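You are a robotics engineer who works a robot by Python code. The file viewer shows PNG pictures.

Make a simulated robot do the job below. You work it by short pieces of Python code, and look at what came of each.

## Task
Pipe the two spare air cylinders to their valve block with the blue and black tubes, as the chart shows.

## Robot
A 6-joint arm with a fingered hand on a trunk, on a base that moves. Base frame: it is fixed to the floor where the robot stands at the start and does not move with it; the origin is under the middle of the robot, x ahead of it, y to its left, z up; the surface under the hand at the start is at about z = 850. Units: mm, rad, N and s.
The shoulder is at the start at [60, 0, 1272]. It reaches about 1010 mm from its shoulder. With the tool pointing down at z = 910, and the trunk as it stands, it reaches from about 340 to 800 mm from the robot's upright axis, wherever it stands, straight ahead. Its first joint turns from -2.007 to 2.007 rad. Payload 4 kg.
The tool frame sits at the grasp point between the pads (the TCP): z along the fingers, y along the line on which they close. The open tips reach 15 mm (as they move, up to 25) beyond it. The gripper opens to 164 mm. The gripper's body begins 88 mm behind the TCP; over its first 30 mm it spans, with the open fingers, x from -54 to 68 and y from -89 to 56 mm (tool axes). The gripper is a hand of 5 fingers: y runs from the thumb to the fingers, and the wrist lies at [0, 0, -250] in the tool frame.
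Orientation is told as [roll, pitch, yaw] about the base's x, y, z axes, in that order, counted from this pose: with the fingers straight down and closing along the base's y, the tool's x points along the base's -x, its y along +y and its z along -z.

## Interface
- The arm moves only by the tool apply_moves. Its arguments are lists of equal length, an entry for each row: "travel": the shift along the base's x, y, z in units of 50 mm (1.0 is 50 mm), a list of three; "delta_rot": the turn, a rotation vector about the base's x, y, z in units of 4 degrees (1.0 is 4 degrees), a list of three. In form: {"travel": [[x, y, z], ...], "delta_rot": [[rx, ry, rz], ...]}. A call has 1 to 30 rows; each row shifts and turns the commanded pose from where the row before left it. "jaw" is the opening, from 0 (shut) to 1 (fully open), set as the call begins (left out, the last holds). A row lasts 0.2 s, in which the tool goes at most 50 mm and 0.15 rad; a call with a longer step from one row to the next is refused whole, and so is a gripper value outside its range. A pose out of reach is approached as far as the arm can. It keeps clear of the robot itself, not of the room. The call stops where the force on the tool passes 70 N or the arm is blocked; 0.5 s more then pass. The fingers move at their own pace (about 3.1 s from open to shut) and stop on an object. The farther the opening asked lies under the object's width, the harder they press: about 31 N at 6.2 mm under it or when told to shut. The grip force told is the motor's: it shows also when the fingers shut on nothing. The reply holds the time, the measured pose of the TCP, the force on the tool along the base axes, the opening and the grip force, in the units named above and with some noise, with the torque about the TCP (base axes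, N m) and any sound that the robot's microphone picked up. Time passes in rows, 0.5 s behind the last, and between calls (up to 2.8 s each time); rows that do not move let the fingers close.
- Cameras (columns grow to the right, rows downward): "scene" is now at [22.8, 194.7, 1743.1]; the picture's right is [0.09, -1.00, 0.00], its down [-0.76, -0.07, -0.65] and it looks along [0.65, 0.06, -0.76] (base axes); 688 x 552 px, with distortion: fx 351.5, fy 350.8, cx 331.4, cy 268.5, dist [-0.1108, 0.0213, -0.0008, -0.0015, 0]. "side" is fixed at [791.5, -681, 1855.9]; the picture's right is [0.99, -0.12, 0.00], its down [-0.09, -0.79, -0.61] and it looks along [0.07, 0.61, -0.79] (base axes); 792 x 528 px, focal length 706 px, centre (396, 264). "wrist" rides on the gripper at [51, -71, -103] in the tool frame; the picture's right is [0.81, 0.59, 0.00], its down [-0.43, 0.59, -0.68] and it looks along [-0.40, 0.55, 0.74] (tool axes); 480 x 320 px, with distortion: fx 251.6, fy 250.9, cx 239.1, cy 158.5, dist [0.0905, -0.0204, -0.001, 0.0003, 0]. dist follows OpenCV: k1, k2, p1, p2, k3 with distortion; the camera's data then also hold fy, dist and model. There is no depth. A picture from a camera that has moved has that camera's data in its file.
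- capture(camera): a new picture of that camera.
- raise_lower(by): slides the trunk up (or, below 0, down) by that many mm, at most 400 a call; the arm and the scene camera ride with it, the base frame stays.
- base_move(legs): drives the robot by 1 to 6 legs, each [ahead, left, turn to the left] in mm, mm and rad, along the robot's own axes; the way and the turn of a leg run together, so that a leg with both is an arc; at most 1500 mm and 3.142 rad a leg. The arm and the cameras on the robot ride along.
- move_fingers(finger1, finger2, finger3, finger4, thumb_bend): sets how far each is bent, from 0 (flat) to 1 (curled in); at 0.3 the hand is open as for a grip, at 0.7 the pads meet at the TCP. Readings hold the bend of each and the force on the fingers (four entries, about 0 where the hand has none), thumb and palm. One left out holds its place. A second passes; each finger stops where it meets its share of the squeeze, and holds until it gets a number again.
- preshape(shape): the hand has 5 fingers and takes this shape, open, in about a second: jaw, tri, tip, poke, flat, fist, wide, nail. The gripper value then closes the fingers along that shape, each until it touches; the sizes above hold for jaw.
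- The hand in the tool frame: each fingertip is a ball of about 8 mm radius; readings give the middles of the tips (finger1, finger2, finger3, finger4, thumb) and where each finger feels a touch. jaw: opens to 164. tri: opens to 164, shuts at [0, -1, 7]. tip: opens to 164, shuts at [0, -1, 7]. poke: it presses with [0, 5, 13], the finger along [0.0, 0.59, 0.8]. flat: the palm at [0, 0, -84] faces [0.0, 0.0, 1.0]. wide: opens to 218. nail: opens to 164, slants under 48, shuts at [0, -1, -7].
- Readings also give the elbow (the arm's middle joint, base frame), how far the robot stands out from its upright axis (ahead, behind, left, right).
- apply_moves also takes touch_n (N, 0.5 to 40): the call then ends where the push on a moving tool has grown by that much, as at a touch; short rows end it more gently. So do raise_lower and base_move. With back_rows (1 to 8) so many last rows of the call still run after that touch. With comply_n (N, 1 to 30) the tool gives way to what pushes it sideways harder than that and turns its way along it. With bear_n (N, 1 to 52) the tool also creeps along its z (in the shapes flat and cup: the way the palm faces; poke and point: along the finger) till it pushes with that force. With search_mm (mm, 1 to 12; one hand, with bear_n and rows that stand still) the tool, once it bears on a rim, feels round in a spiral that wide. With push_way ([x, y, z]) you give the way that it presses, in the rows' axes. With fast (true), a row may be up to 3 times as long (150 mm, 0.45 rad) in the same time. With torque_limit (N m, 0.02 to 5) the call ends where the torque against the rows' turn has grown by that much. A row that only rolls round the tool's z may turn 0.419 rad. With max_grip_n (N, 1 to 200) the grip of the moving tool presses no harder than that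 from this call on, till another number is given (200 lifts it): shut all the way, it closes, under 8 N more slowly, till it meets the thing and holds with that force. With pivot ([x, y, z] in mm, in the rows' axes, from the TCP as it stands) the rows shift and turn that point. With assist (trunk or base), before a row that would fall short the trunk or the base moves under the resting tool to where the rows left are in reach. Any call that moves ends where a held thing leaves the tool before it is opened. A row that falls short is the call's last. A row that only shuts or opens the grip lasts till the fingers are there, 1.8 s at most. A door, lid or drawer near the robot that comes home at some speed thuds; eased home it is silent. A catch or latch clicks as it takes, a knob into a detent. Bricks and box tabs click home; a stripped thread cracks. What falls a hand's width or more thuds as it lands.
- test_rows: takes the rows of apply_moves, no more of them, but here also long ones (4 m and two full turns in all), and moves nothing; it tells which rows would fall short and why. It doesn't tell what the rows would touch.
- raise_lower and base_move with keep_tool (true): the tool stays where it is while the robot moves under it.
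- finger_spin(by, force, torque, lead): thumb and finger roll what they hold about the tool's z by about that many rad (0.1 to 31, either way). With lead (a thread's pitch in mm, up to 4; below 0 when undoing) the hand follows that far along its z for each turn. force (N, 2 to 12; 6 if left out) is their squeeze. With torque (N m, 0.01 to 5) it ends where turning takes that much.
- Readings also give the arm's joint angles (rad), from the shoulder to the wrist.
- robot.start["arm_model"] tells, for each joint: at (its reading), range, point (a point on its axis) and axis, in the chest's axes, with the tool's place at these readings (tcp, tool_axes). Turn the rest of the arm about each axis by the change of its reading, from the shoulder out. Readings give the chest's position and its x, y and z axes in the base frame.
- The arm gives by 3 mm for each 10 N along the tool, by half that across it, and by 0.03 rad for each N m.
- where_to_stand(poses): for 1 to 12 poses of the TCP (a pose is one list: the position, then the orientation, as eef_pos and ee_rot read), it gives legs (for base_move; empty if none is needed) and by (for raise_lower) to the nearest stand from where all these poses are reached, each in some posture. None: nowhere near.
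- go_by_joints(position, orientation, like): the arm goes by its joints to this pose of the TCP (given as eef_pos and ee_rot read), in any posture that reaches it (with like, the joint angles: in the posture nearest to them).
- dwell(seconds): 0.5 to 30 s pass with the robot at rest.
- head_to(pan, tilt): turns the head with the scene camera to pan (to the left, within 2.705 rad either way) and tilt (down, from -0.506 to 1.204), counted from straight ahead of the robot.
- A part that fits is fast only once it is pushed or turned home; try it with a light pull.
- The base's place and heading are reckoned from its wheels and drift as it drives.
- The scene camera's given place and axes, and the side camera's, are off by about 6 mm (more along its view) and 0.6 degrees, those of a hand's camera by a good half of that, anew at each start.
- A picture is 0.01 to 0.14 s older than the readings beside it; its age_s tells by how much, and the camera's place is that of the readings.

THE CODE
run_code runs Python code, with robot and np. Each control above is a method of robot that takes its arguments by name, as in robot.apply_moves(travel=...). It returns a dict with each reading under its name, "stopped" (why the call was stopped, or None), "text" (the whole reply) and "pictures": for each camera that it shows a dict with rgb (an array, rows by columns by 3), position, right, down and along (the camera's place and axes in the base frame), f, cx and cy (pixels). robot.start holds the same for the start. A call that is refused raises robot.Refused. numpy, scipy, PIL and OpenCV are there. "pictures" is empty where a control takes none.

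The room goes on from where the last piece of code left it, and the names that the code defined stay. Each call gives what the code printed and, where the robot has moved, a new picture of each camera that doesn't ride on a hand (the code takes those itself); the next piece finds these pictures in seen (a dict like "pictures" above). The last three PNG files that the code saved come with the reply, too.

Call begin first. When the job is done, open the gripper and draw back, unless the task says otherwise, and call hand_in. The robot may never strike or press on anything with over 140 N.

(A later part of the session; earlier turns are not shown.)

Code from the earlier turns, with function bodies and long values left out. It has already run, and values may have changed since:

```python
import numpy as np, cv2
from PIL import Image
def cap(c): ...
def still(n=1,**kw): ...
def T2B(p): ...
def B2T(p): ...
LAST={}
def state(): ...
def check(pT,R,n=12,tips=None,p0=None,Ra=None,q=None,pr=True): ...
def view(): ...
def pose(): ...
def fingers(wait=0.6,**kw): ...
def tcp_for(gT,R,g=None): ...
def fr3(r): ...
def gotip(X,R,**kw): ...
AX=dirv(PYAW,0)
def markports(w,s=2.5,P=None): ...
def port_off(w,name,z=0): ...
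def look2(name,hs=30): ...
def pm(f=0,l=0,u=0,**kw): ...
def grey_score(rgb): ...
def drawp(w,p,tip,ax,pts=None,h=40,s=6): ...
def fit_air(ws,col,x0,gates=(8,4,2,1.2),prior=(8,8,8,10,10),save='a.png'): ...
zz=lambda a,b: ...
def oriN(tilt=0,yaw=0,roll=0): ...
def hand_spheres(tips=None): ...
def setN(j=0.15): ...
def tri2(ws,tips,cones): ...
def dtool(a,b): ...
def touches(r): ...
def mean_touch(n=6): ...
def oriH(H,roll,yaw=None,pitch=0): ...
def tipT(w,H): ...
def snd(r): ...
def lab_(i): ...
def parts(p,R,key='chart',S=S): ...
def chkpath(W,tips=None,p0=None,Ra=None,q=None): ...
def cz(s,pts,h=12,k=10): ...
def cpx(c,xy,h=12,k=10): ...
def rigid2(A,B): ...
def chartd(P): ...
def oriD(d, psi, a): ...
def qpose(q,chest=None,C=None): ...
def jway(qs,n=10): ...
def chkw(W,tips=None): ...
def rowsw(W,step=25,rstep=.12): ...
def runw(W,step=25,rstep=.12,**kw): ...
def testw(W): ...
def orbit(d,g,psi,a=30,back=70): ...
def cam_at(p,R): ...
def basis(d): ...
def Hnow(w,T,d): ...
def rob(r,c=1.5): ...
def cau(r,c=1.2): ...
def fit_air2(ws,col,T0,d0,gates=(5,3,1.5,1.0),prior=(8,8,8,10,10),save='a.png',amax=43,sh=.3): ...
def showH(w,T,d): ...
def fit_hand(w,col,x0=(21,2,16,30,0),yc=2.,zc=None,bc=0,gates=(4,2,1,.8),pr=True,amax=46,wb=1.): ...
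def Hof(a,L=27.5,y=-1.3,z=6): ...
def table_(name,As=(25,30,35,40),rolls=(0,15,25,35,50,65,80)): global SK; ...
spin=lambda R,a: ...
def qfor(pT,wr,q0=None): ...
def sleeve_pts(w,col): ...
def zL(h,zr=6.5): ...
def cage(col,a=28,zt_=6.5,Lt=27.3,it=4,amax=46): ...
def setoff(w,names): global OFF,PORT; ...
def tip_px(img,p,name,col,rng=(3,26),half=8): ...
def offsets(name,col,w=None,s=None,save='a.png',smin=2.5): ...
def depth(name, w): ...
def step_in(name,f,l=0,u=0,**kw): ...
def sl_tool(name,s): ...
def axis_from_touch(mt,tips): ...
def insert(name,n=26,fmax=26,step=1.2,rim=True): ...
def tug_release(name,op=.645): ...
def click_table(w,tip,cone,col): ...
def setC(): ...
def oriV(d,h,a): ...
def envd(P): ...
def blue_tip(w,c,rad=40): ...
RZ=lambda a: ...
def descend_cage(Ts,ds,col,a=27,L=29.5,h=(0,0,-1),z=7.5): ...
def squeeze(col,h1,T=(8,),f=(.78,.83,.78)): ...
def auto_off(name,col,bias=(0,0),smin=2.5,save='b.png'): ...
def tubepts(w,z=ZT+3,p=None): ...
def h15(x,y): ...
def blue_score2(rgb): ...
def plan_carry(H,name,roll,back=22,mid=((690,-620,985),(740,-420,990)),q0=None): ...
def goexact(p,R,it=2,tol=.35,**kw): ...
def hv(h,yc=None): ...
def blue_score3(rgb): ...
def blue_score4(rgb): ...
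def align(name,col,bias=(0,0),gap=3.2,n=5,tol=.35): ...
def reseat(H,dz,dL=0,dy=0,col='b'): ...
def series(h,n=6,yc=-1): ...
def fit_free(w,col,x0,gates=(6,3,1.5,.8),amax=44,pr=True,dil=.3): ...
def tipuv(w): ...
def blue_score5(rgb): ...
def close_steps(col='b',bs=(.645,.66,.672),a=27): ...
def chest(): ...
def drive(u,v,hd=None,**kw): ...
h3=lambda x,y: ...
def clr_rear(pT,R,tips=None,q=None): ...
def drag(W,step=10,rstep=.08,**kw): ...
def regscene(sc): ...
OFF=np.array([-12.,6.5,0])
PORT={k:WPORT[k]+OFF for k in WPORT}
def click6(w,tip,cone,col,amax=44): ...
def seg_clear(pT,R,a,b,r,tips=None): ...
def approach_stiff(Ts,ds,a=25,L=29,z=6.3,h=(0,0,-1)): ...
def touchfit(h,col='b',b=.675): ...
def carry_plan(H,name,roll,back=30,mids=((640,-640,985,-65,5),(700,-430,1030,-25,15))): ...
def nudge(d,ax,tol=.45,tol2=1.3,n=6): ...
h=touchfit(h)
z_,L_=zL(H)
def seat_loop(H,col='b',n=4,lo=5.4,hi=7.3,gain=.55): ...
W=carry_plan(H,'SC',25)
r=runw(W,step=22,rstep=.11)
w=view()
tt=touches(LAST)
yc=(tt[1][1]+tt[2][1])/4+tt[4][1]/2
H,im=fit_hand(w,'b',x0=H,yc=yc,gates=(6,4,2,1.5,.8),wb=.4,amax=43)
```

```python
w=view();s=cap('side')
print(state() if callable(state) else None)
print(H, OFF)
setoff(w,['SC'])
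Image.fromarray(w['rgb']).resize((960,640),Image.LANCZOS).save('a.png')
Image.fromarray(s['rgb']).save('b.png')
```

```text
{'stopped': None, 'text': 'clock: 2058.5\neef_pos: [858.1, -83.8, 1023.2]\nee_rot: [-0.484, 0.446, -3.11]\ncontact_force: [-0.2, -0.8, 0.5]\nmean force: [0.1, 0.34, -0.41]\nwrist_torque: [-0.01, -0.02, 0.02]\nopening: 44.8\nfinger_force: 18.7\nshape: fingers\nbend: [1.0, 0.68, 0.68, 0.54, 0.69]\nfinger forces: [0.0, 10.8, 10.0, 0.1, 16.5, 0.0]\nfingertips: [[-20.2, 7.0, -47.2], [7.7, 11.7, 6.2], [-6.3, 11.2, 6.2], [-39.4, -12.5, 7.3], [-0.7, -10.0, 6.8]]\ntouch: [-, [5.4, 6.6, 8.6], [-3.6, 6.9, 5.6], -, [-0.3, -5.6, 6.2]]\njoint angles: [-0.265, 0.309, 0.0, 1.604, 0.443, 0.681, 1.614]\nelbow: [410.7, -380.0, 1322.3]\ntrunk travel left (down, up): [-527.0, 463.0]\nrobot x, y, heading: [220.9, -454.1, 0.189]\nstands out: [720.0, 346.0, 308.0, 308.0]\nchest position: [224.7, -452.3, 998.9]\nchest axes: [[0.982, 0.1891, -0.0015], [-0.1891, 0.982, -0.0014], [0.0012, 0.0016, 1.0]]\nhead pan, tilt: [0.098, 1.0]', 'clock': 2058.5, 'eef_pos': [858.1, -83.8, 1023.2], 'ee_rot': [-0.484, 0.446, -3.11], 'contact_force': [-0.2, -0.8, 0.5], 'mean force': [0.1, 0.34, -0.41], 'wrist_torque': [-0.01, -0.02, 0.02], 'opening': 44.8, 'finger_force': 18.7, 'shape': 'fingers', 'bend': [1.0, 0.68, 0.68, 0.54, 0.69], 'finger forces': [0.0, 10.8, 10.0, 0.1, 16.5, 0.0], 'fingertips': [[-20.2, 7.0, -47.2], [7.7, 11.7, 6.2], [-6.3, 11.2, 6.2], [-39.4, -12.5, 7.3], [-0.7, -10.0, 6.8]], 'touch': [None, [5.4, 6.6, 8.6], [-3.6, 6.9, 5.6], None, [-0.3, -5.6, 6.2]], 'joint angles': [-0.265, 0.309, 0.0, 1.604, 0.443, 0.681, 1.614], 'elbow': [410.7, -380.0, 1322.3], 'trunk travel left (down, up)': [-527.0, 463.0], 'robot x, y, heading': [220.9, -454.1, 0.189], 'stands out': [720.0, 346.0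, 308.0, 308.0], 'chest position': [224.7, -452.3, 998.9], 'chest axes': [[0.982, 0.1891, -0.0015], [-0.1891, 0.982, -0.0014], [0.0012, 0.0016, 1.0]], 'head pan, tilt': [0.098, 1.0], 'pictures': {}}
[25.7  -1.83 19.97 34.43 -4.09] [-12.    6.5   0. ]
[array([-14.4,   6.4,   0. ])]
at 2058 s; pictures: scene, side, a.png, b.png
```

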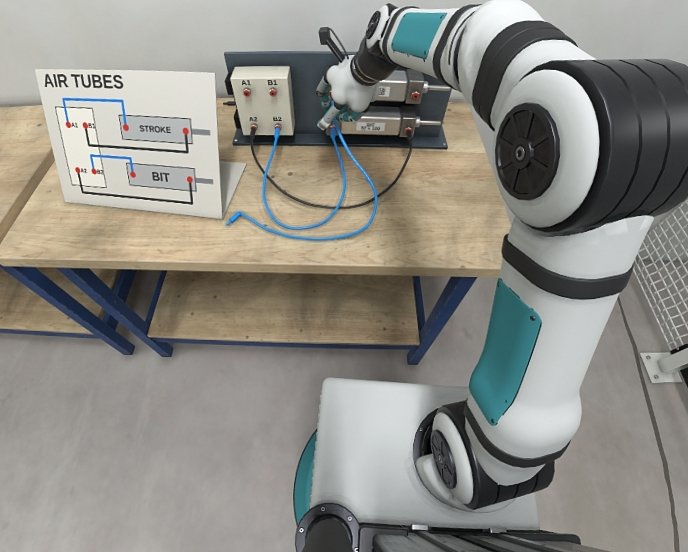

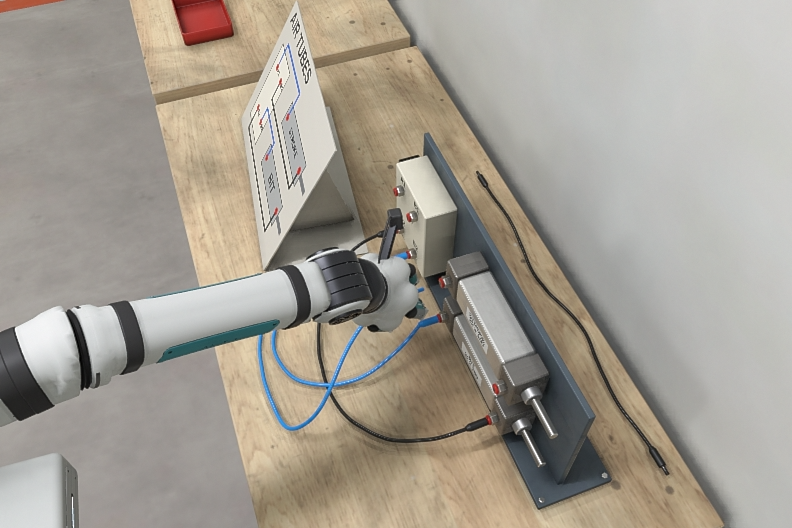

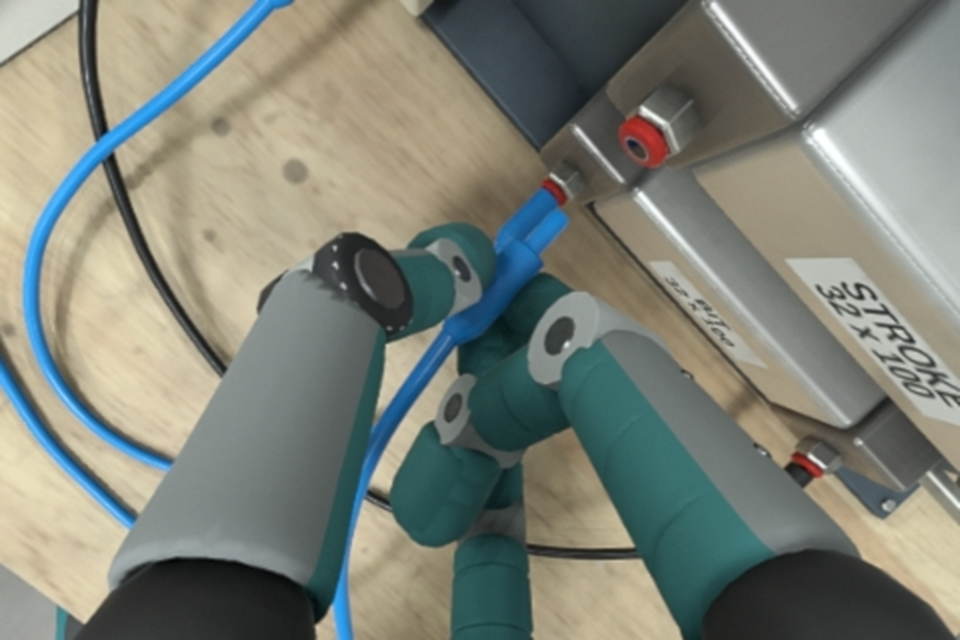

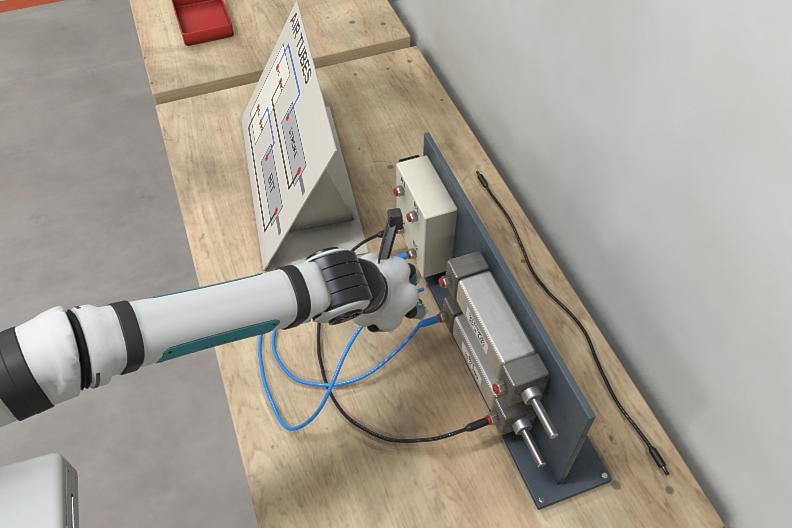

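```python
H=Hof(34,29.5,.4,6.5);p,Rp=pose();print(p, B2T(T2B(p)+Rp@H[:3]), PORT['SC'], B2T(Rp@dtool(*H[3:])),AX)
SK=[PORT['SC']]
r=gotip(PORT['SC']-AX*16,Rp,step=8)
r=still(3)
w=view();H,im=fit_hand(w,'b',x0=H,yc=.5,gates=(3,2,1.5,.8),wb=.4)
Image.fromarray(im).save('a.png');Image.fromarray(w['rgb']).resize((960,640),Image.LANCZOS).save('b.png')
print(tipT(w,H)-PORT['SC'],B2T(w['R']@dtool(*H[3:])))
```

```text
[ 825.12 -252.84 1023.49] [ 857.34 -247.77 1015.53] [ 883.07 -246.86 1019.06] [ 0.99  0.1  -0.09] [1.   0.04 0.  ]
at [ 834.3 -251.2 1027.5] F [ 0.7 -0.1  0.1] err [-0.6  1.4  0.5] rot 0.14deg q [-0.26  0.33  0.    1.56  0.44  0.7   1.62] 
in hand: tip [24.6  0.2 23.1] a 33.9 b -0.6 axis at x=0 [-0.   0.5  6.6] len 29.7 n 64 dil -0.09
[-16.33   1.05   0.41] [ 0.99  0.11 -0.08]
at 2061 s; pictures: scene, side, a.png, b.png
```

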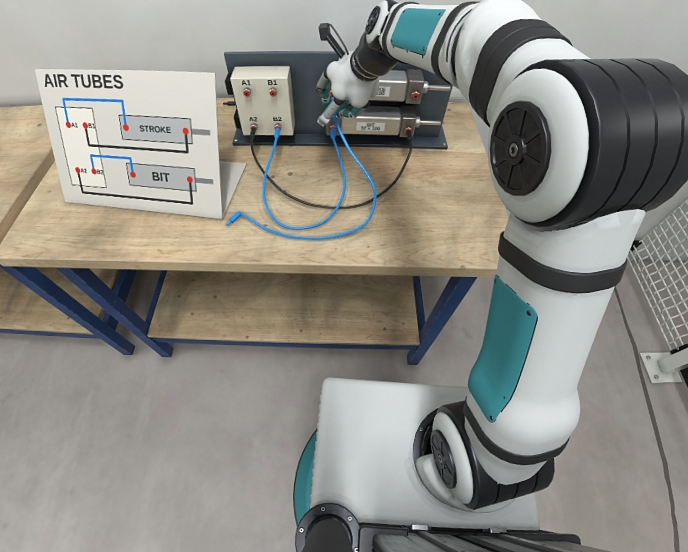

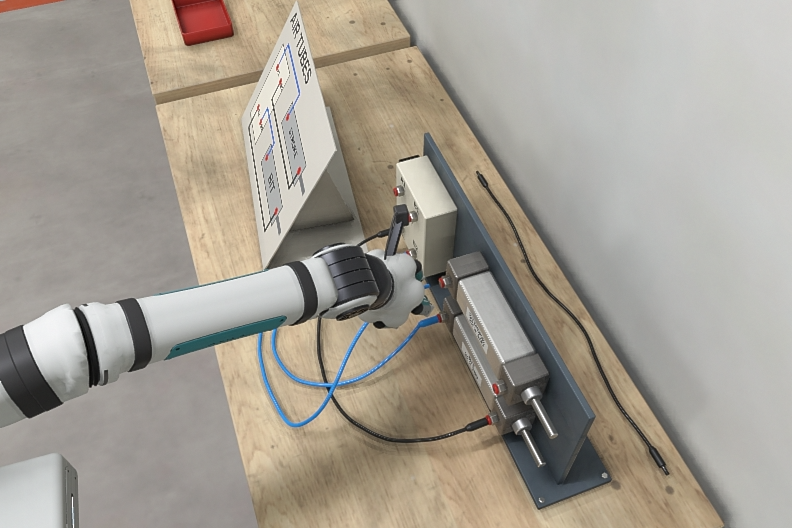

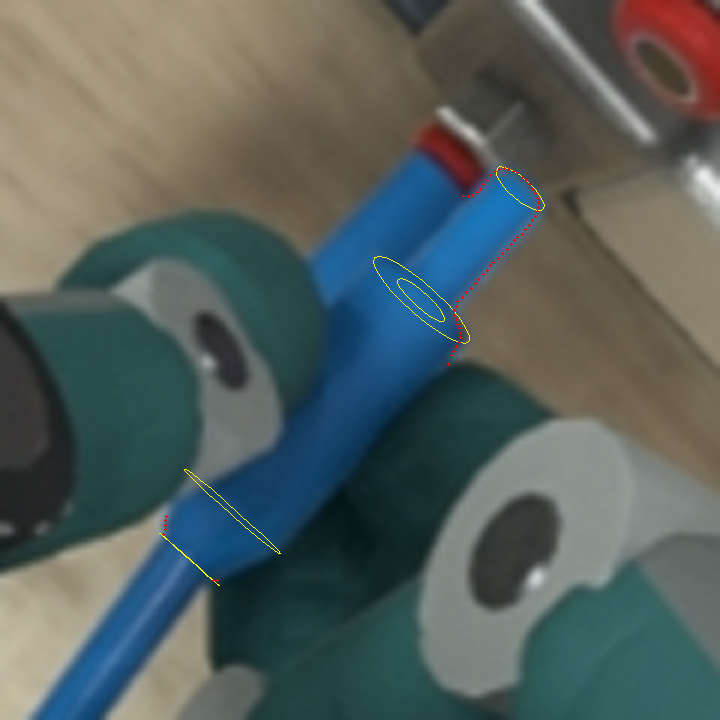

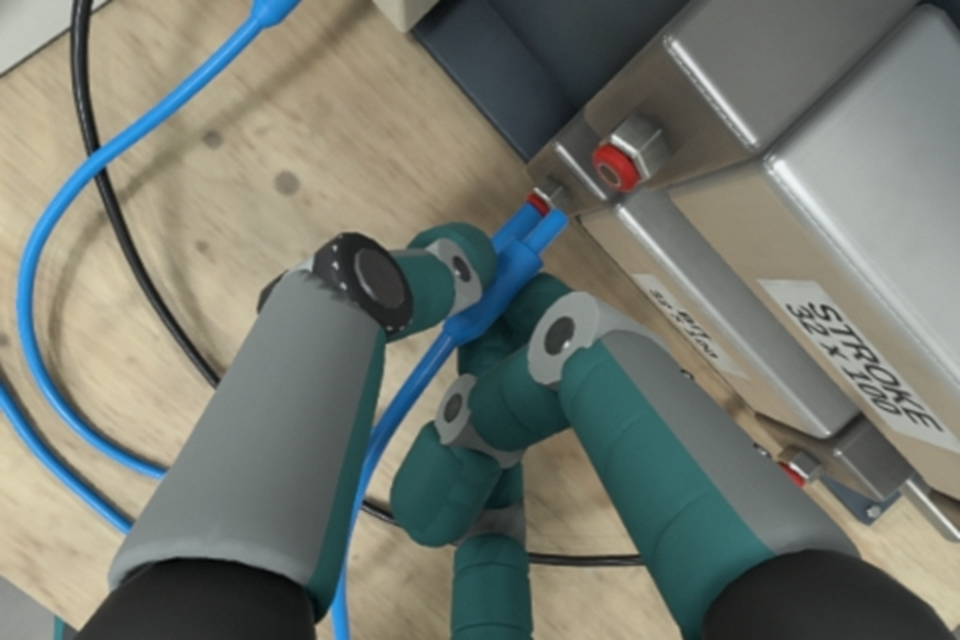

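```python
Rp=oriH(H,25);m=check(tcp_for(PORT['SC']+AX*13,Rp,H[:3]),Rp,tips=LAST['fingertips'])
r=gotip(PORT['SC']-AX*16,Rp,step=4,rstep=.03);r=still(3)
w=view();setoff(w,['SC'])
r=gotip(PORT['SC']-AX*7,Rp,step=4);r=still(3)
w=view();H,im=fit_hand(w,'b',x0=H,yc=.5,gates=(3,2,1.5,.8),wb=.4)
print(tipT(w,H)-PORT['SC'],B2T(w['R']@dtool(*H[3:])))
Image.fromarray(im).save('c.png')
o=auto_off('SC','b');print(o)
w,s=look2('SC')
```

```text
chk {'table': 145, 'panel': 15, 'fit': 74, 'chart': 189, 'wall': 306} ikerr 0.0 margin 0.65 j1 min|q5| 0.57 qend [-0.28  0.37  0.    1.55  0.4   0.57  1.68]
at [ 835.  -250.9 1025.1] F [-0.9  0.3  0. ] err [ 1.2 -0.3  0.8] rot 0.40deg q [-0.28  0.29  0.    1.66  0.42  0.55  1.66] 
[array([-13.3,   7.3,   0. ])]
at [ 841.  -250.  1023.1] F [ 0.1  0.3 -0.5] err [-3.  -0.5 -1.1] rot 0.07deg q [-0.29  0.31  0.    1.63  0.4   0.55  1.68] 
in hand: tip [23.8 -0.2 23.6] a 36.1 b -1.5 axis at x=0 [0.  0.5 6.2] len 29.5 n 91 dil 0.10
[-10.36  -0.23  -1.74] [ 1.    0.07 -0.03]
  gap 10.5 lat -1.02 ang -1.3 n 37 J(left,up) [-0.99  0.13]
  gap 9.0 lat -0.06 ang 0.1 n 37 J(left,up) [-0.83 -0.56]
  tip offset (left,up): [ 0.9 -1.2]
(array([ 0.87, -1.2 ]), np.float64(9.0))
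at 2067 s; pictures: scene, side, c.png, b.png, a.png
```

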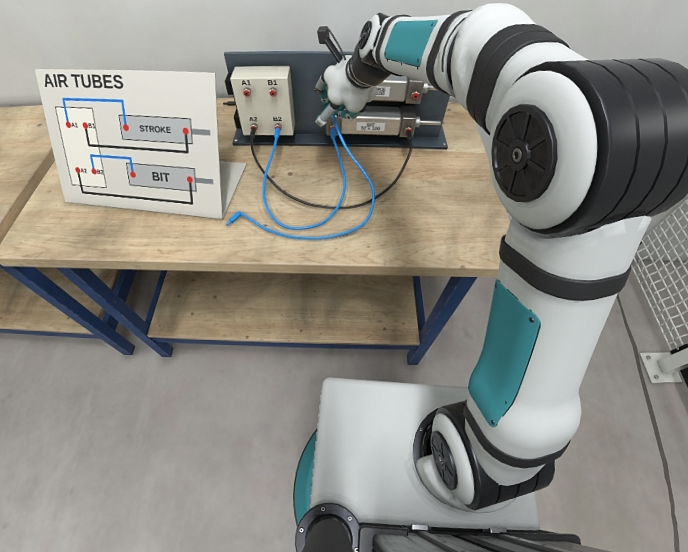

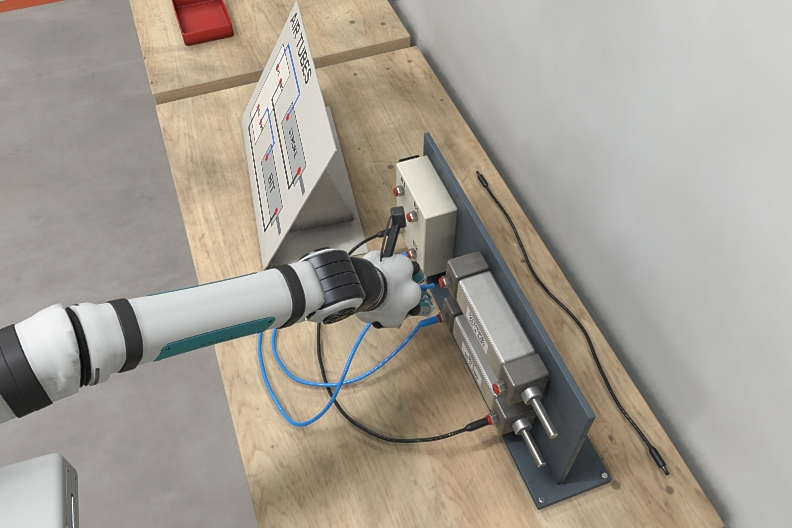

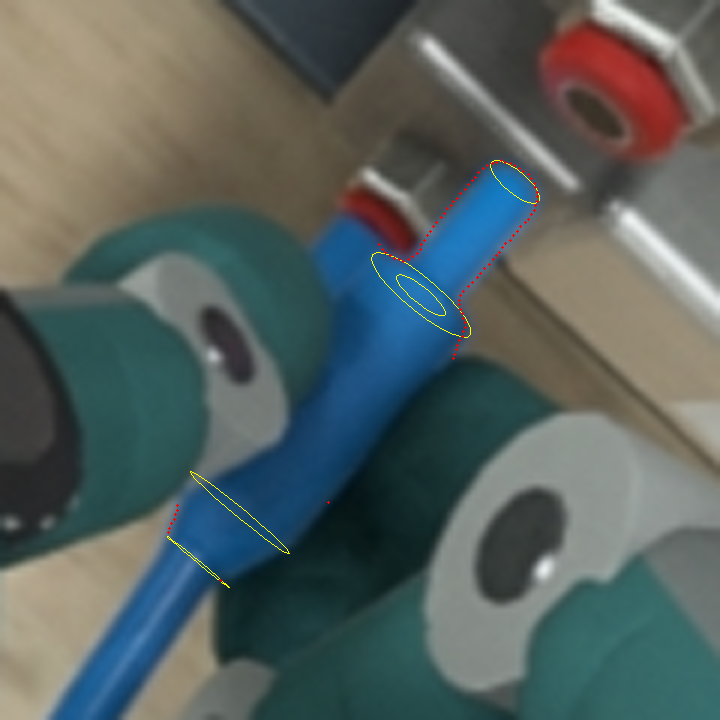

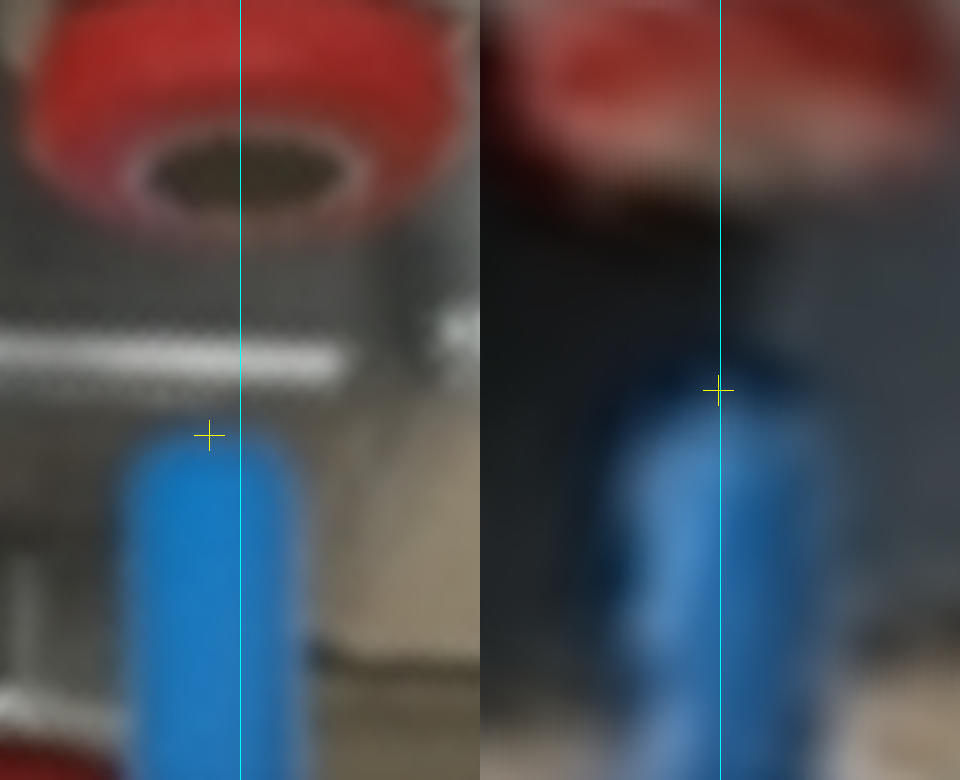

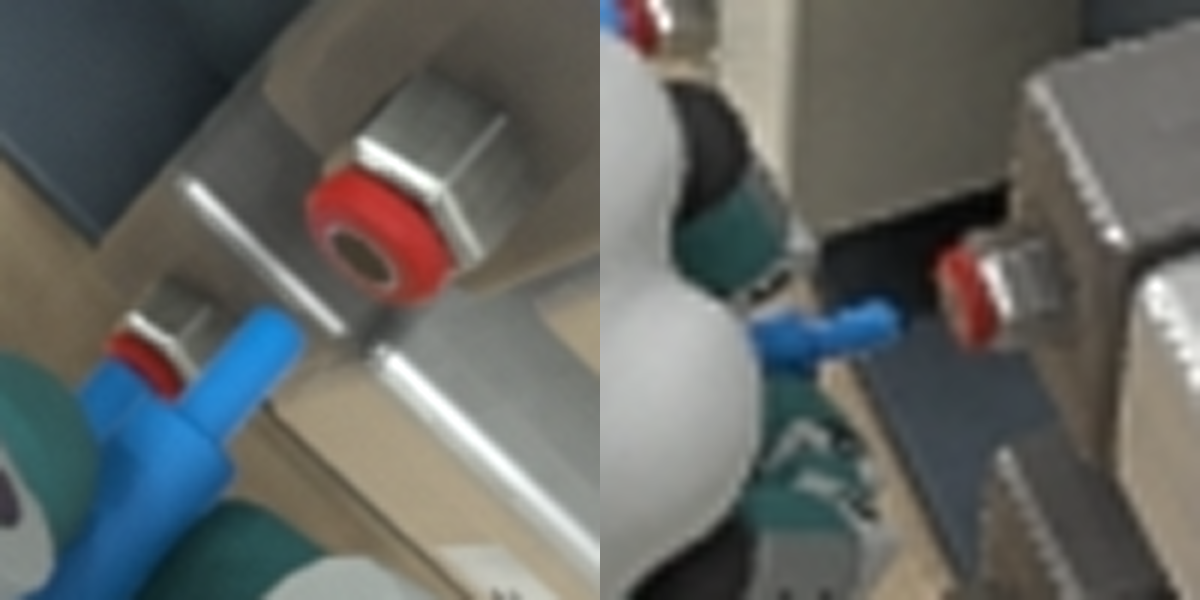

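```python
w=view();setoff(w,['SC'])
o=align('SC','b',bias=(0.1,0.1),gap=3.8,n=5);print(o)
w,s=look2('SC')
```

```text
[array([-14.3,   6.3,   0. ])]
  gap 10.5 lat -1.04 ang -1.1 n 37 J(left,up) [-0.99  0.14]
  gap 9.0 lat -0.08 ang -0.1 n 37 J(left,up) [-0.83 -0.56]
  tip offset (left,up): [ 0.9 -1.2]
off 0.99 -1.16 gap 9.0
  gap 7.5 lat -0.25 ang -1.8 n 37 J(left,up) [-0.99  0.14]
  gap 5.5 lat 0.33 ang 0.4 n 37 J(left,up) [-0.83 -0.56]
  tip offset (left,up): [ 0.1 -0.8]
off 0.24 -0.78 gap 5.5
  gap 5.2 lat -0.36 ang -2.5 n 37 J(left,up) [-0.99  0.13]
  gap 4.2 lat 0.26 ang 0.1 n 37 J(left,up) [-0.83 -0.56]
  tip offset (left,up): [ 0.3 -0.9]
off 0.36 -0.83 gap 4.2
  gap 5.2 lat 0.49 ang -3.0 n 37 J(left,up) [-0.99  0.14]
  gap 4.0 lat 1.31 ang 0.6 n 37 J(left,up) [-0.83 -0.56]
  tip offset (left,up): [-0.7 -1.3]
off -0.57 -1.32 gap 4.0
  gap 4.0 lat -0.31 ang -3.3 n 37 J(left,up) [-0.99  0.13]
  gap 3.5 lat -0.56 ang 0.7 n 37 J(left,up) [-0.83 -0.56]
  tip offset (left,up): [0.4 0.5]
off 0.47 0.48 gap 3.5
(array([0.47, 0.48]), np.float64(3.5))
at 2075 s; pictures: scene, side, b.png, a.png
```

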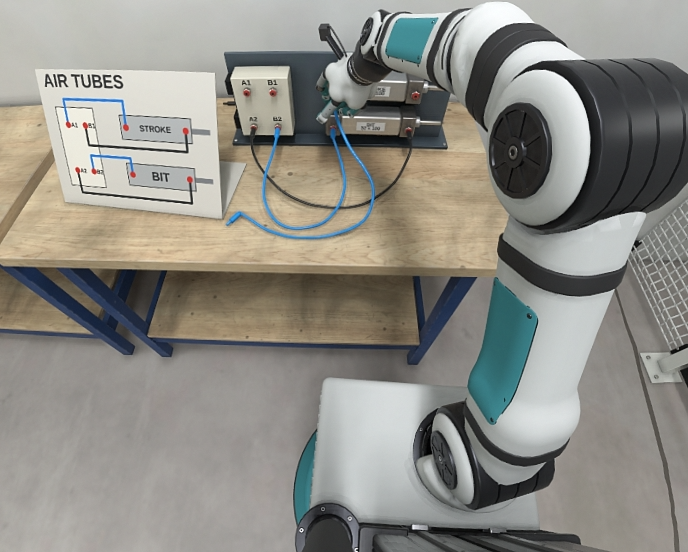

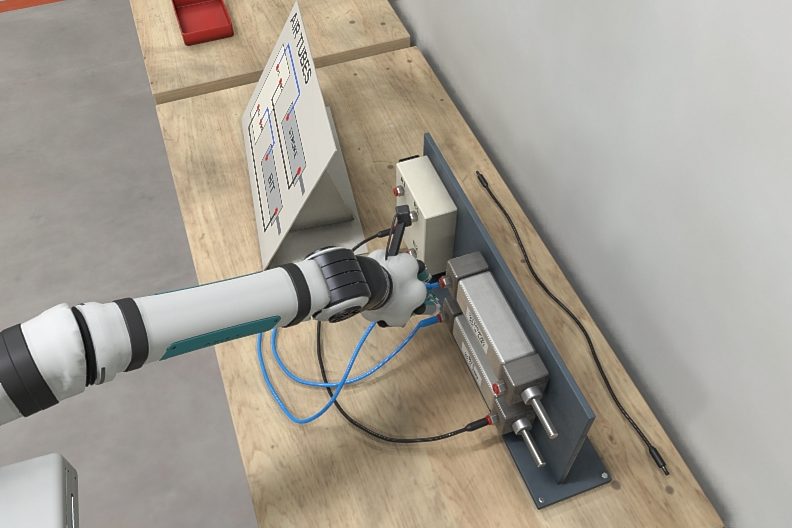

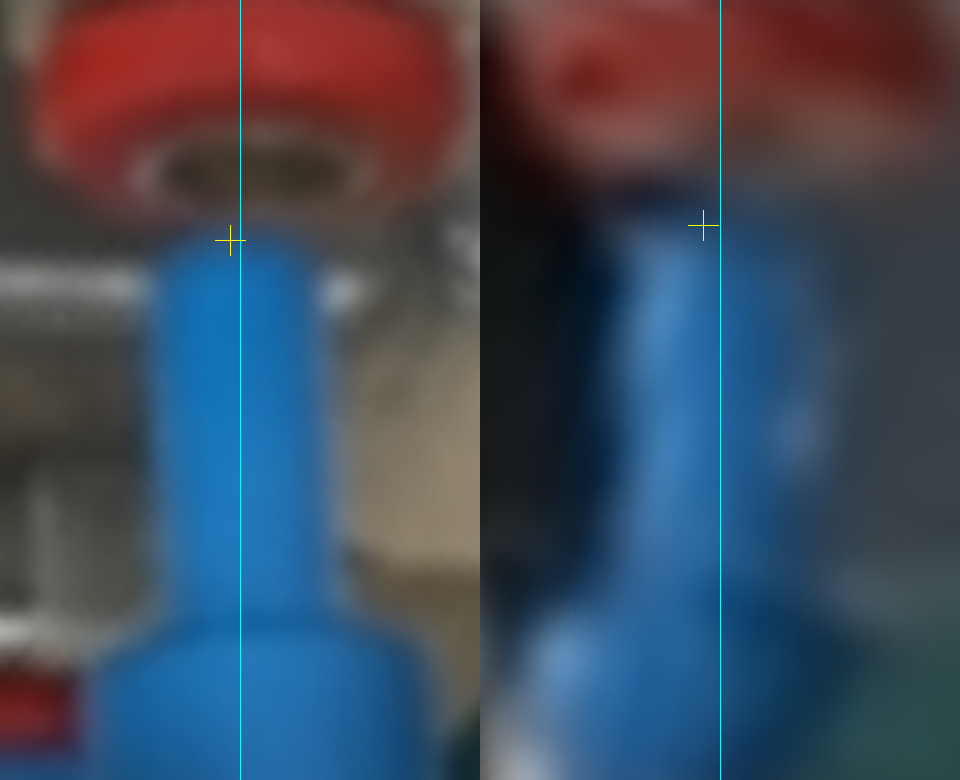

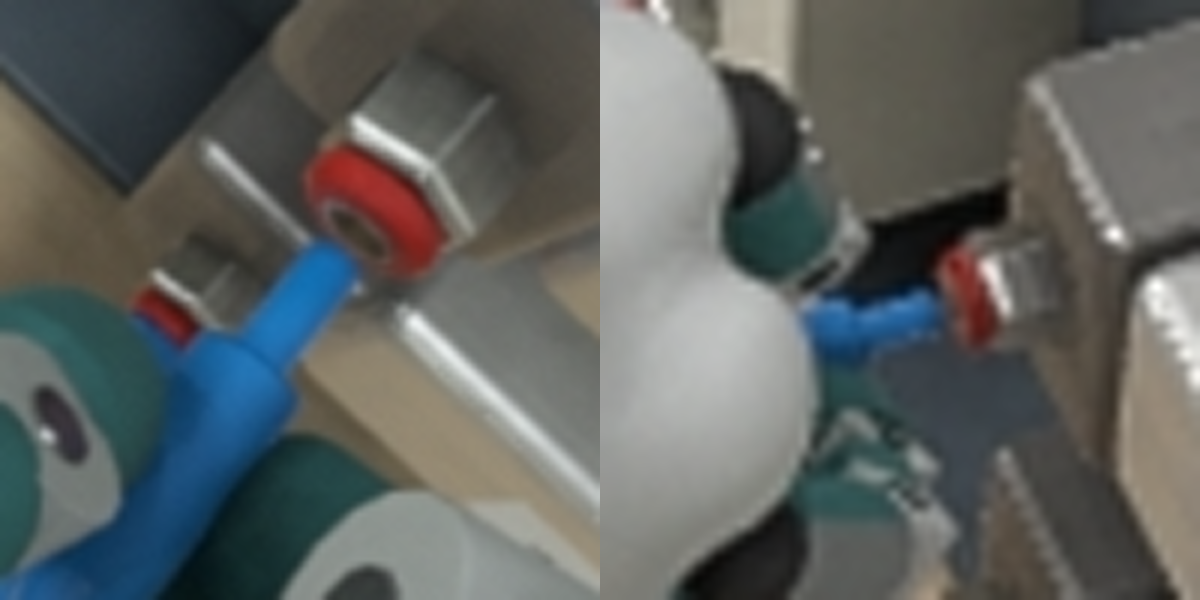

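```python
o=auto_off('SC','b',bias=(.3,0));print(o)
if o is not None and abs(o[0][0])>.45: pm(0,-o[0][0]*.7,-o[0][1]*.4,hold=3,quiet=True);o=auto_off('SC','b',bias=(.3,0));print(o)
r=fingers(finger2=.78,finger3=.83,thumb_bend=.78,wait=1.0);fr3(r)
o=auto_off('SC','b',bias=(.3,0));print(o)
if abs(o[0][0])<.8 and abs(o[0][1])<1: ok=insert('SC',n=28);print(ok)
```

```text
gap 4.2 lat 0.46 ang -3.5 n 37 J(left,up) [-0.99  0.13]
  gap 3.2 lat 0.45 ang 0.3 n 37 J(left,up) [-0.83 -0.56]
  tip offset (left,up): [-0.5 -0.1]
(array([-0.22, -0.47]), np.float64(3.25))
open 43.9 grip 19.3 tips [[7.1, 12.4, 6.8], [-6.5, 12.0, 5.8], [-0.4, -8.9, 5.8]] ff [0.1, 11.9, 9.8, 0.0, 17.2, 0.0] F [-0.4 -0.2  0.2] ['touch: [-, [5.5, 7.1, 6.7], [-3.8, 7.8, 3.9], -, [0.5, -3.8, 6.0]]']
  gap 4.5 lat -0.15 ang -7.3 n 37 J(left,up) [-0.99  0.13]
  gap 3.5 lat 0.38 ang -2.5 n 37 J(left,up) [-0.83 -0.56]
  tip offset (left,up): [ 0.1 -0.8]
(array([ 0.31, -1.15]), np.float64(3.5))
at 2078 s; pictures: scene, side, b.png
```

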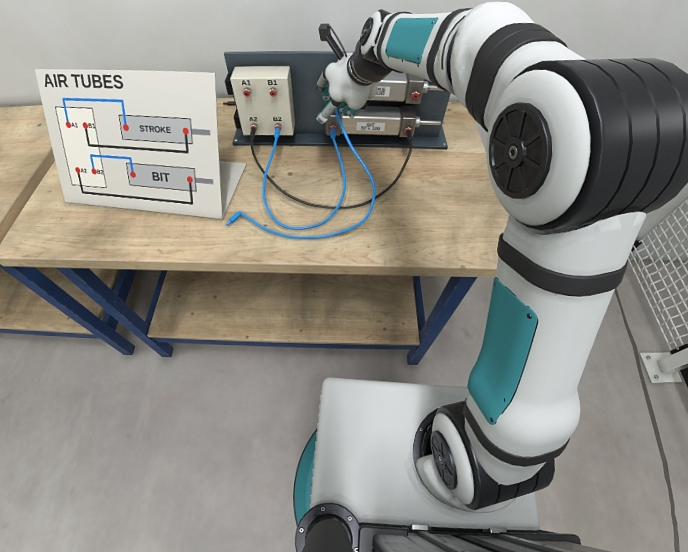

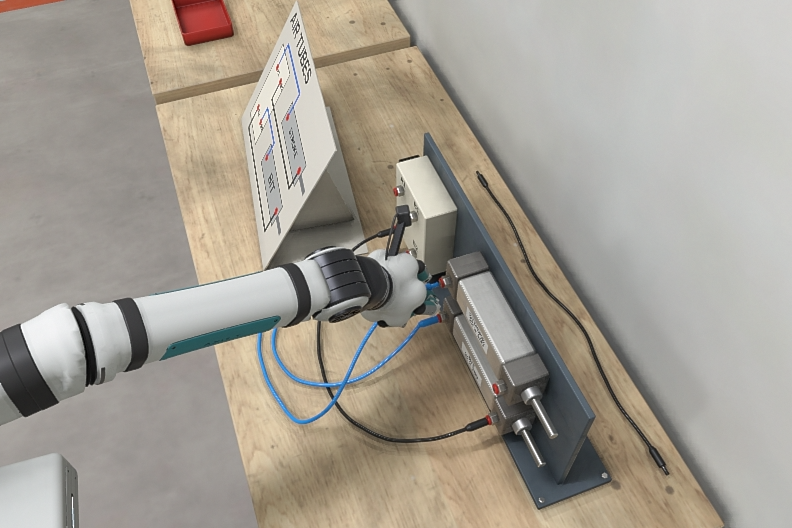

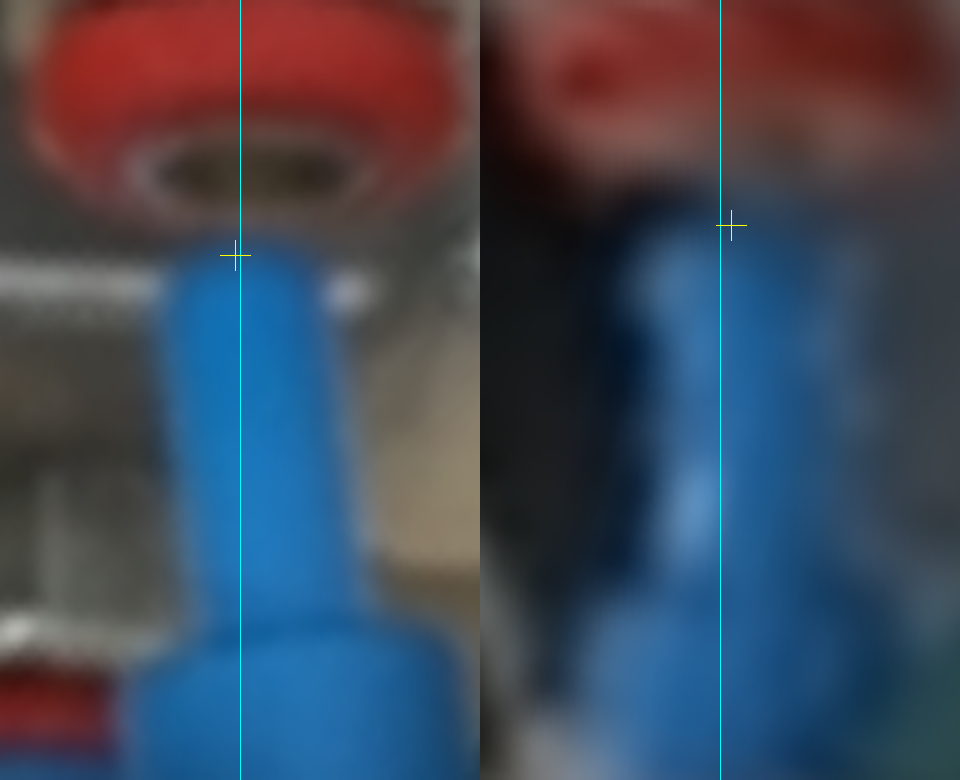

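```python
pm(-3,hold=3,quiet=True);mt=mean_touch(4);yc=(mt[1][1]+mt[2][1])/4+mt[4][1]/2;print(yc)
w=view();H,im=fit_hand(w,'b',x0=H,yc=yc,gates=(3,2,1.5,.8),wb=.1);Image.fromarray(im).save('c.png')
print(tipT(w,H)-PORT['SC'],B2T(w['R']@dtool(*H[3:])),zL(H))
o=auto_off('SC','b',bias=(.3,0));print(o)
```

```text
1.8687499999999995
in hand: tip [21.6 -0.5 25.9] a 44.6 b -4.6 axis at x=0 [0.  2.  4.6] len 30.4 n 107 dil 0.07
[-5.17  2.61 -1.  ] [ 0.97  0.18 -0.14] (np.float64(4.6335339983319415), np.float64(29.136547825159006))
  gap 7.5 lat -1.31 ang -8.2 n 37 J(left,up) [-0.99  0.14]
  gap 5.8 lat -0.09 ang -1.4 n 37 J(left,up) [-0.83 -0.56]
  tip offset (left,up): [ 1.1 -1.5]
(array([ 1.36, -1.87]), np.float64(5.75))
at 2082 s; pictures: scene, side, c.png, b.png
```

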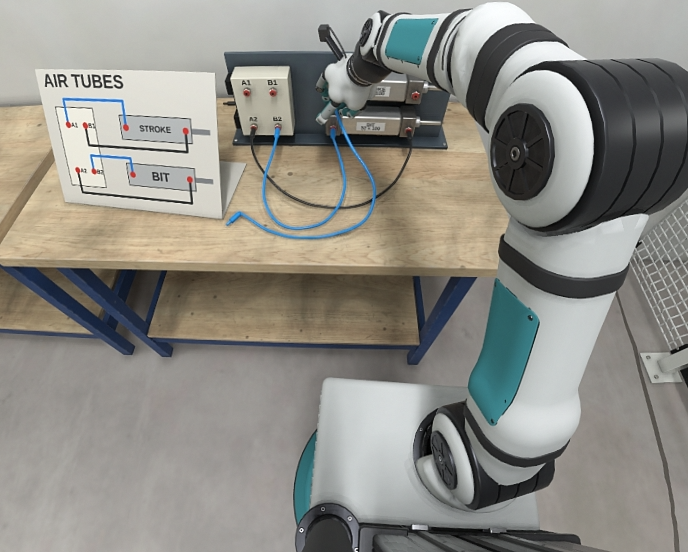

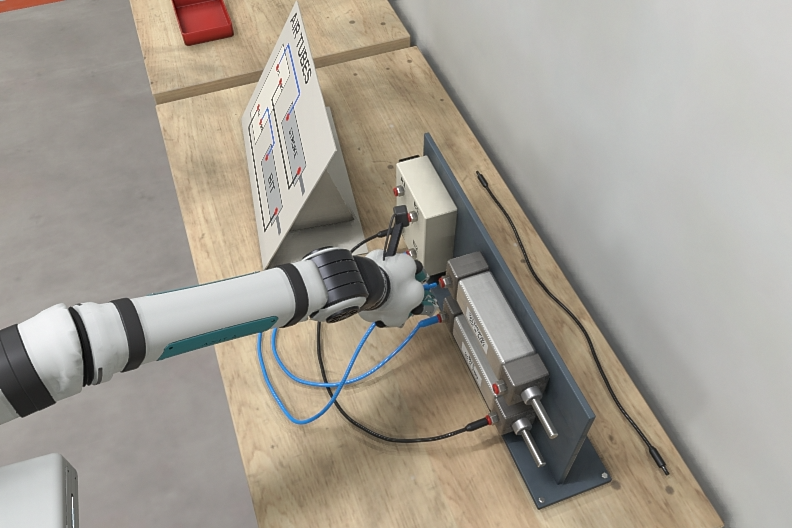

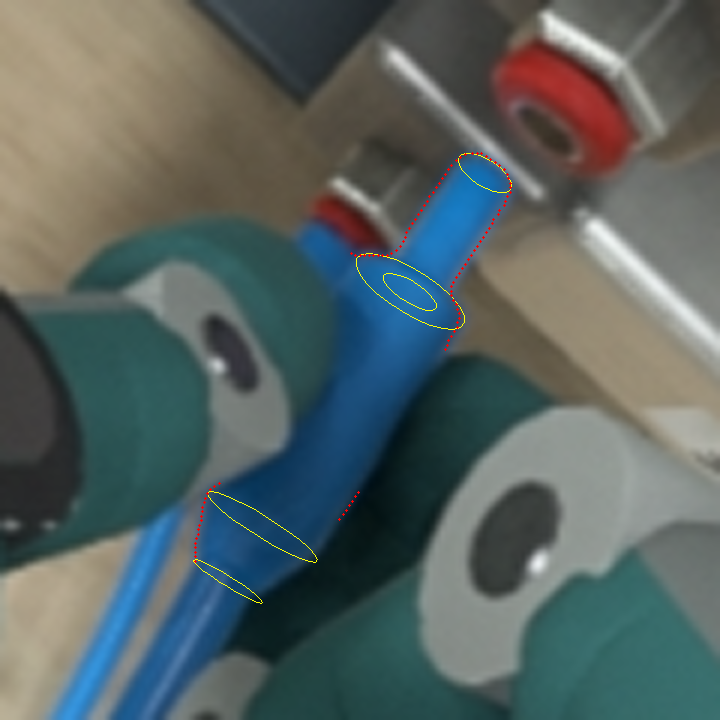

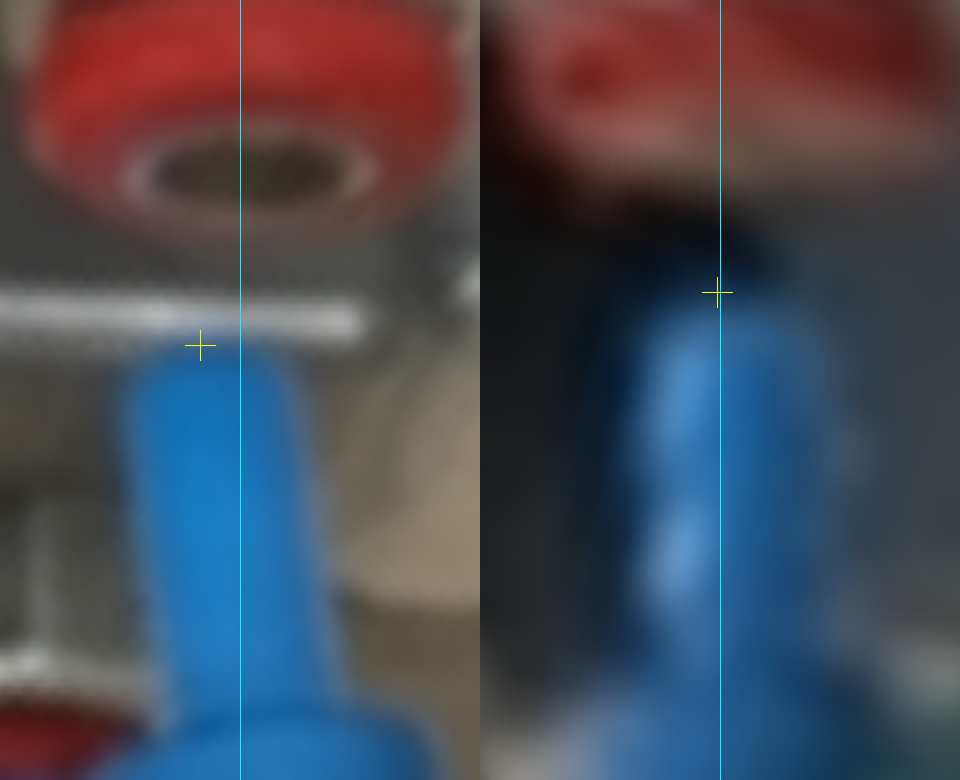

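```python
H[4]=-3.5
Rp=oriH(H,25);X=tipT(w,H)
r=gotip(PORT['SC']-AX*6+np.array([0,1.,0.5]),Rp,step=3,rstep=.06);r=still(2)
mt=mean_touch(2);yc=(mt[1][1]+mt[2][1])/4+mt[4][1]/2
w=view();H,im=fit_hand(w,'b',x0=H,yc=yc,gates=(3,2,1.5,.8),wb=.1);Image.fromarray(im).save('c.png')
print(tipT(w,H)-PORT['SC'],B2T(w['R']@dtool(*H[3:])),zL(H));fr3(LAST)
o=align('SC','b',bias=(0.3,0.1),gap=3.6,n=4,tol=.45);print(o)
```

```text
at [ 842.2 -248.8 1024.5] F [ 0.2 -0.5 -0.8] err [-1.4 -1.3  1.3] rot 0.25deg q [-0.34  0.26  0.    1.76  0.16  0.28  1.98] 
in hand: tip [21.  -0.4 26.9] a 47.3 b -4.6 axis at x=0 [0.  2.1 4.1] len 31.1 n 121 dil 0.13
[-7.27 -0.21  0.6 ] [ 1.    0.07 -0.04] (np.float64(4.117539239232666), np.float64(29.331523331149388))
open 43.7 grip 19.2 tips [[6.4, 13.4, 6.8], [-6.5, 12.0, 5.8], [-0.4, -8.9, 5.8]] ff [0.1, 11.9, 9.4, 0.1, 17.2, 0.0] F [-0.  -0.1  0. ] ['touch: [-, [4.4, 7.8, 7.6], [-4.7, 8.5, 4.2], -, [0.7, -3.4, 6.0]]']
  gap 8.8 lat 0.62 ang -1.2 n 37 J(left,up) [-0.98  0.18]
  gap 6.8 lat 0.47 ang -0.3 n 37 J(left,up) [-0.83 -0.56]
  tip offset (left,up): [-0.6  0.1]
off -0.35 -0.14 gap 6.8
  gap 6.0 lat 0.10 ang -2.1 n 37 J(left,up) [-0.98  0.18]
  gap 4.2 lat 1.17 ang 0.9 n 37 J(left,up) [-0.83 -0.56]
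  tip offset (left,up): [-0.4 -1.5]
off -0.12 -1.75 gap 4.2
  gap 5.8 lat -0.49 ang -4.8 n 37 J(left,up) [-0.98  0.18]
  gap 4.2 lat 0.43 ang 1.1 n 37 J(left,up) [-0.83 -0.56]
  tip offset (left,up): [ 0.3 -1.2]
off 0.55 -1.41 gap 4.2
  gap 4.2 lat -1.64 ang -9.1 n 37 J(left,up) [-0.98  0.19]
  gap 3.2 lat -0.51 ang -1.5 n 37 J(left,up) [-0.83 -0.56]
  tip offset (left,up): [ 1.4 -1.2]
off 1.70 -1.45 gap 3.2
(array([ 1.7 , -1.45]), np.float64(3.25))
at 2094 s; pictures: scene, side, c.png, b.png
```

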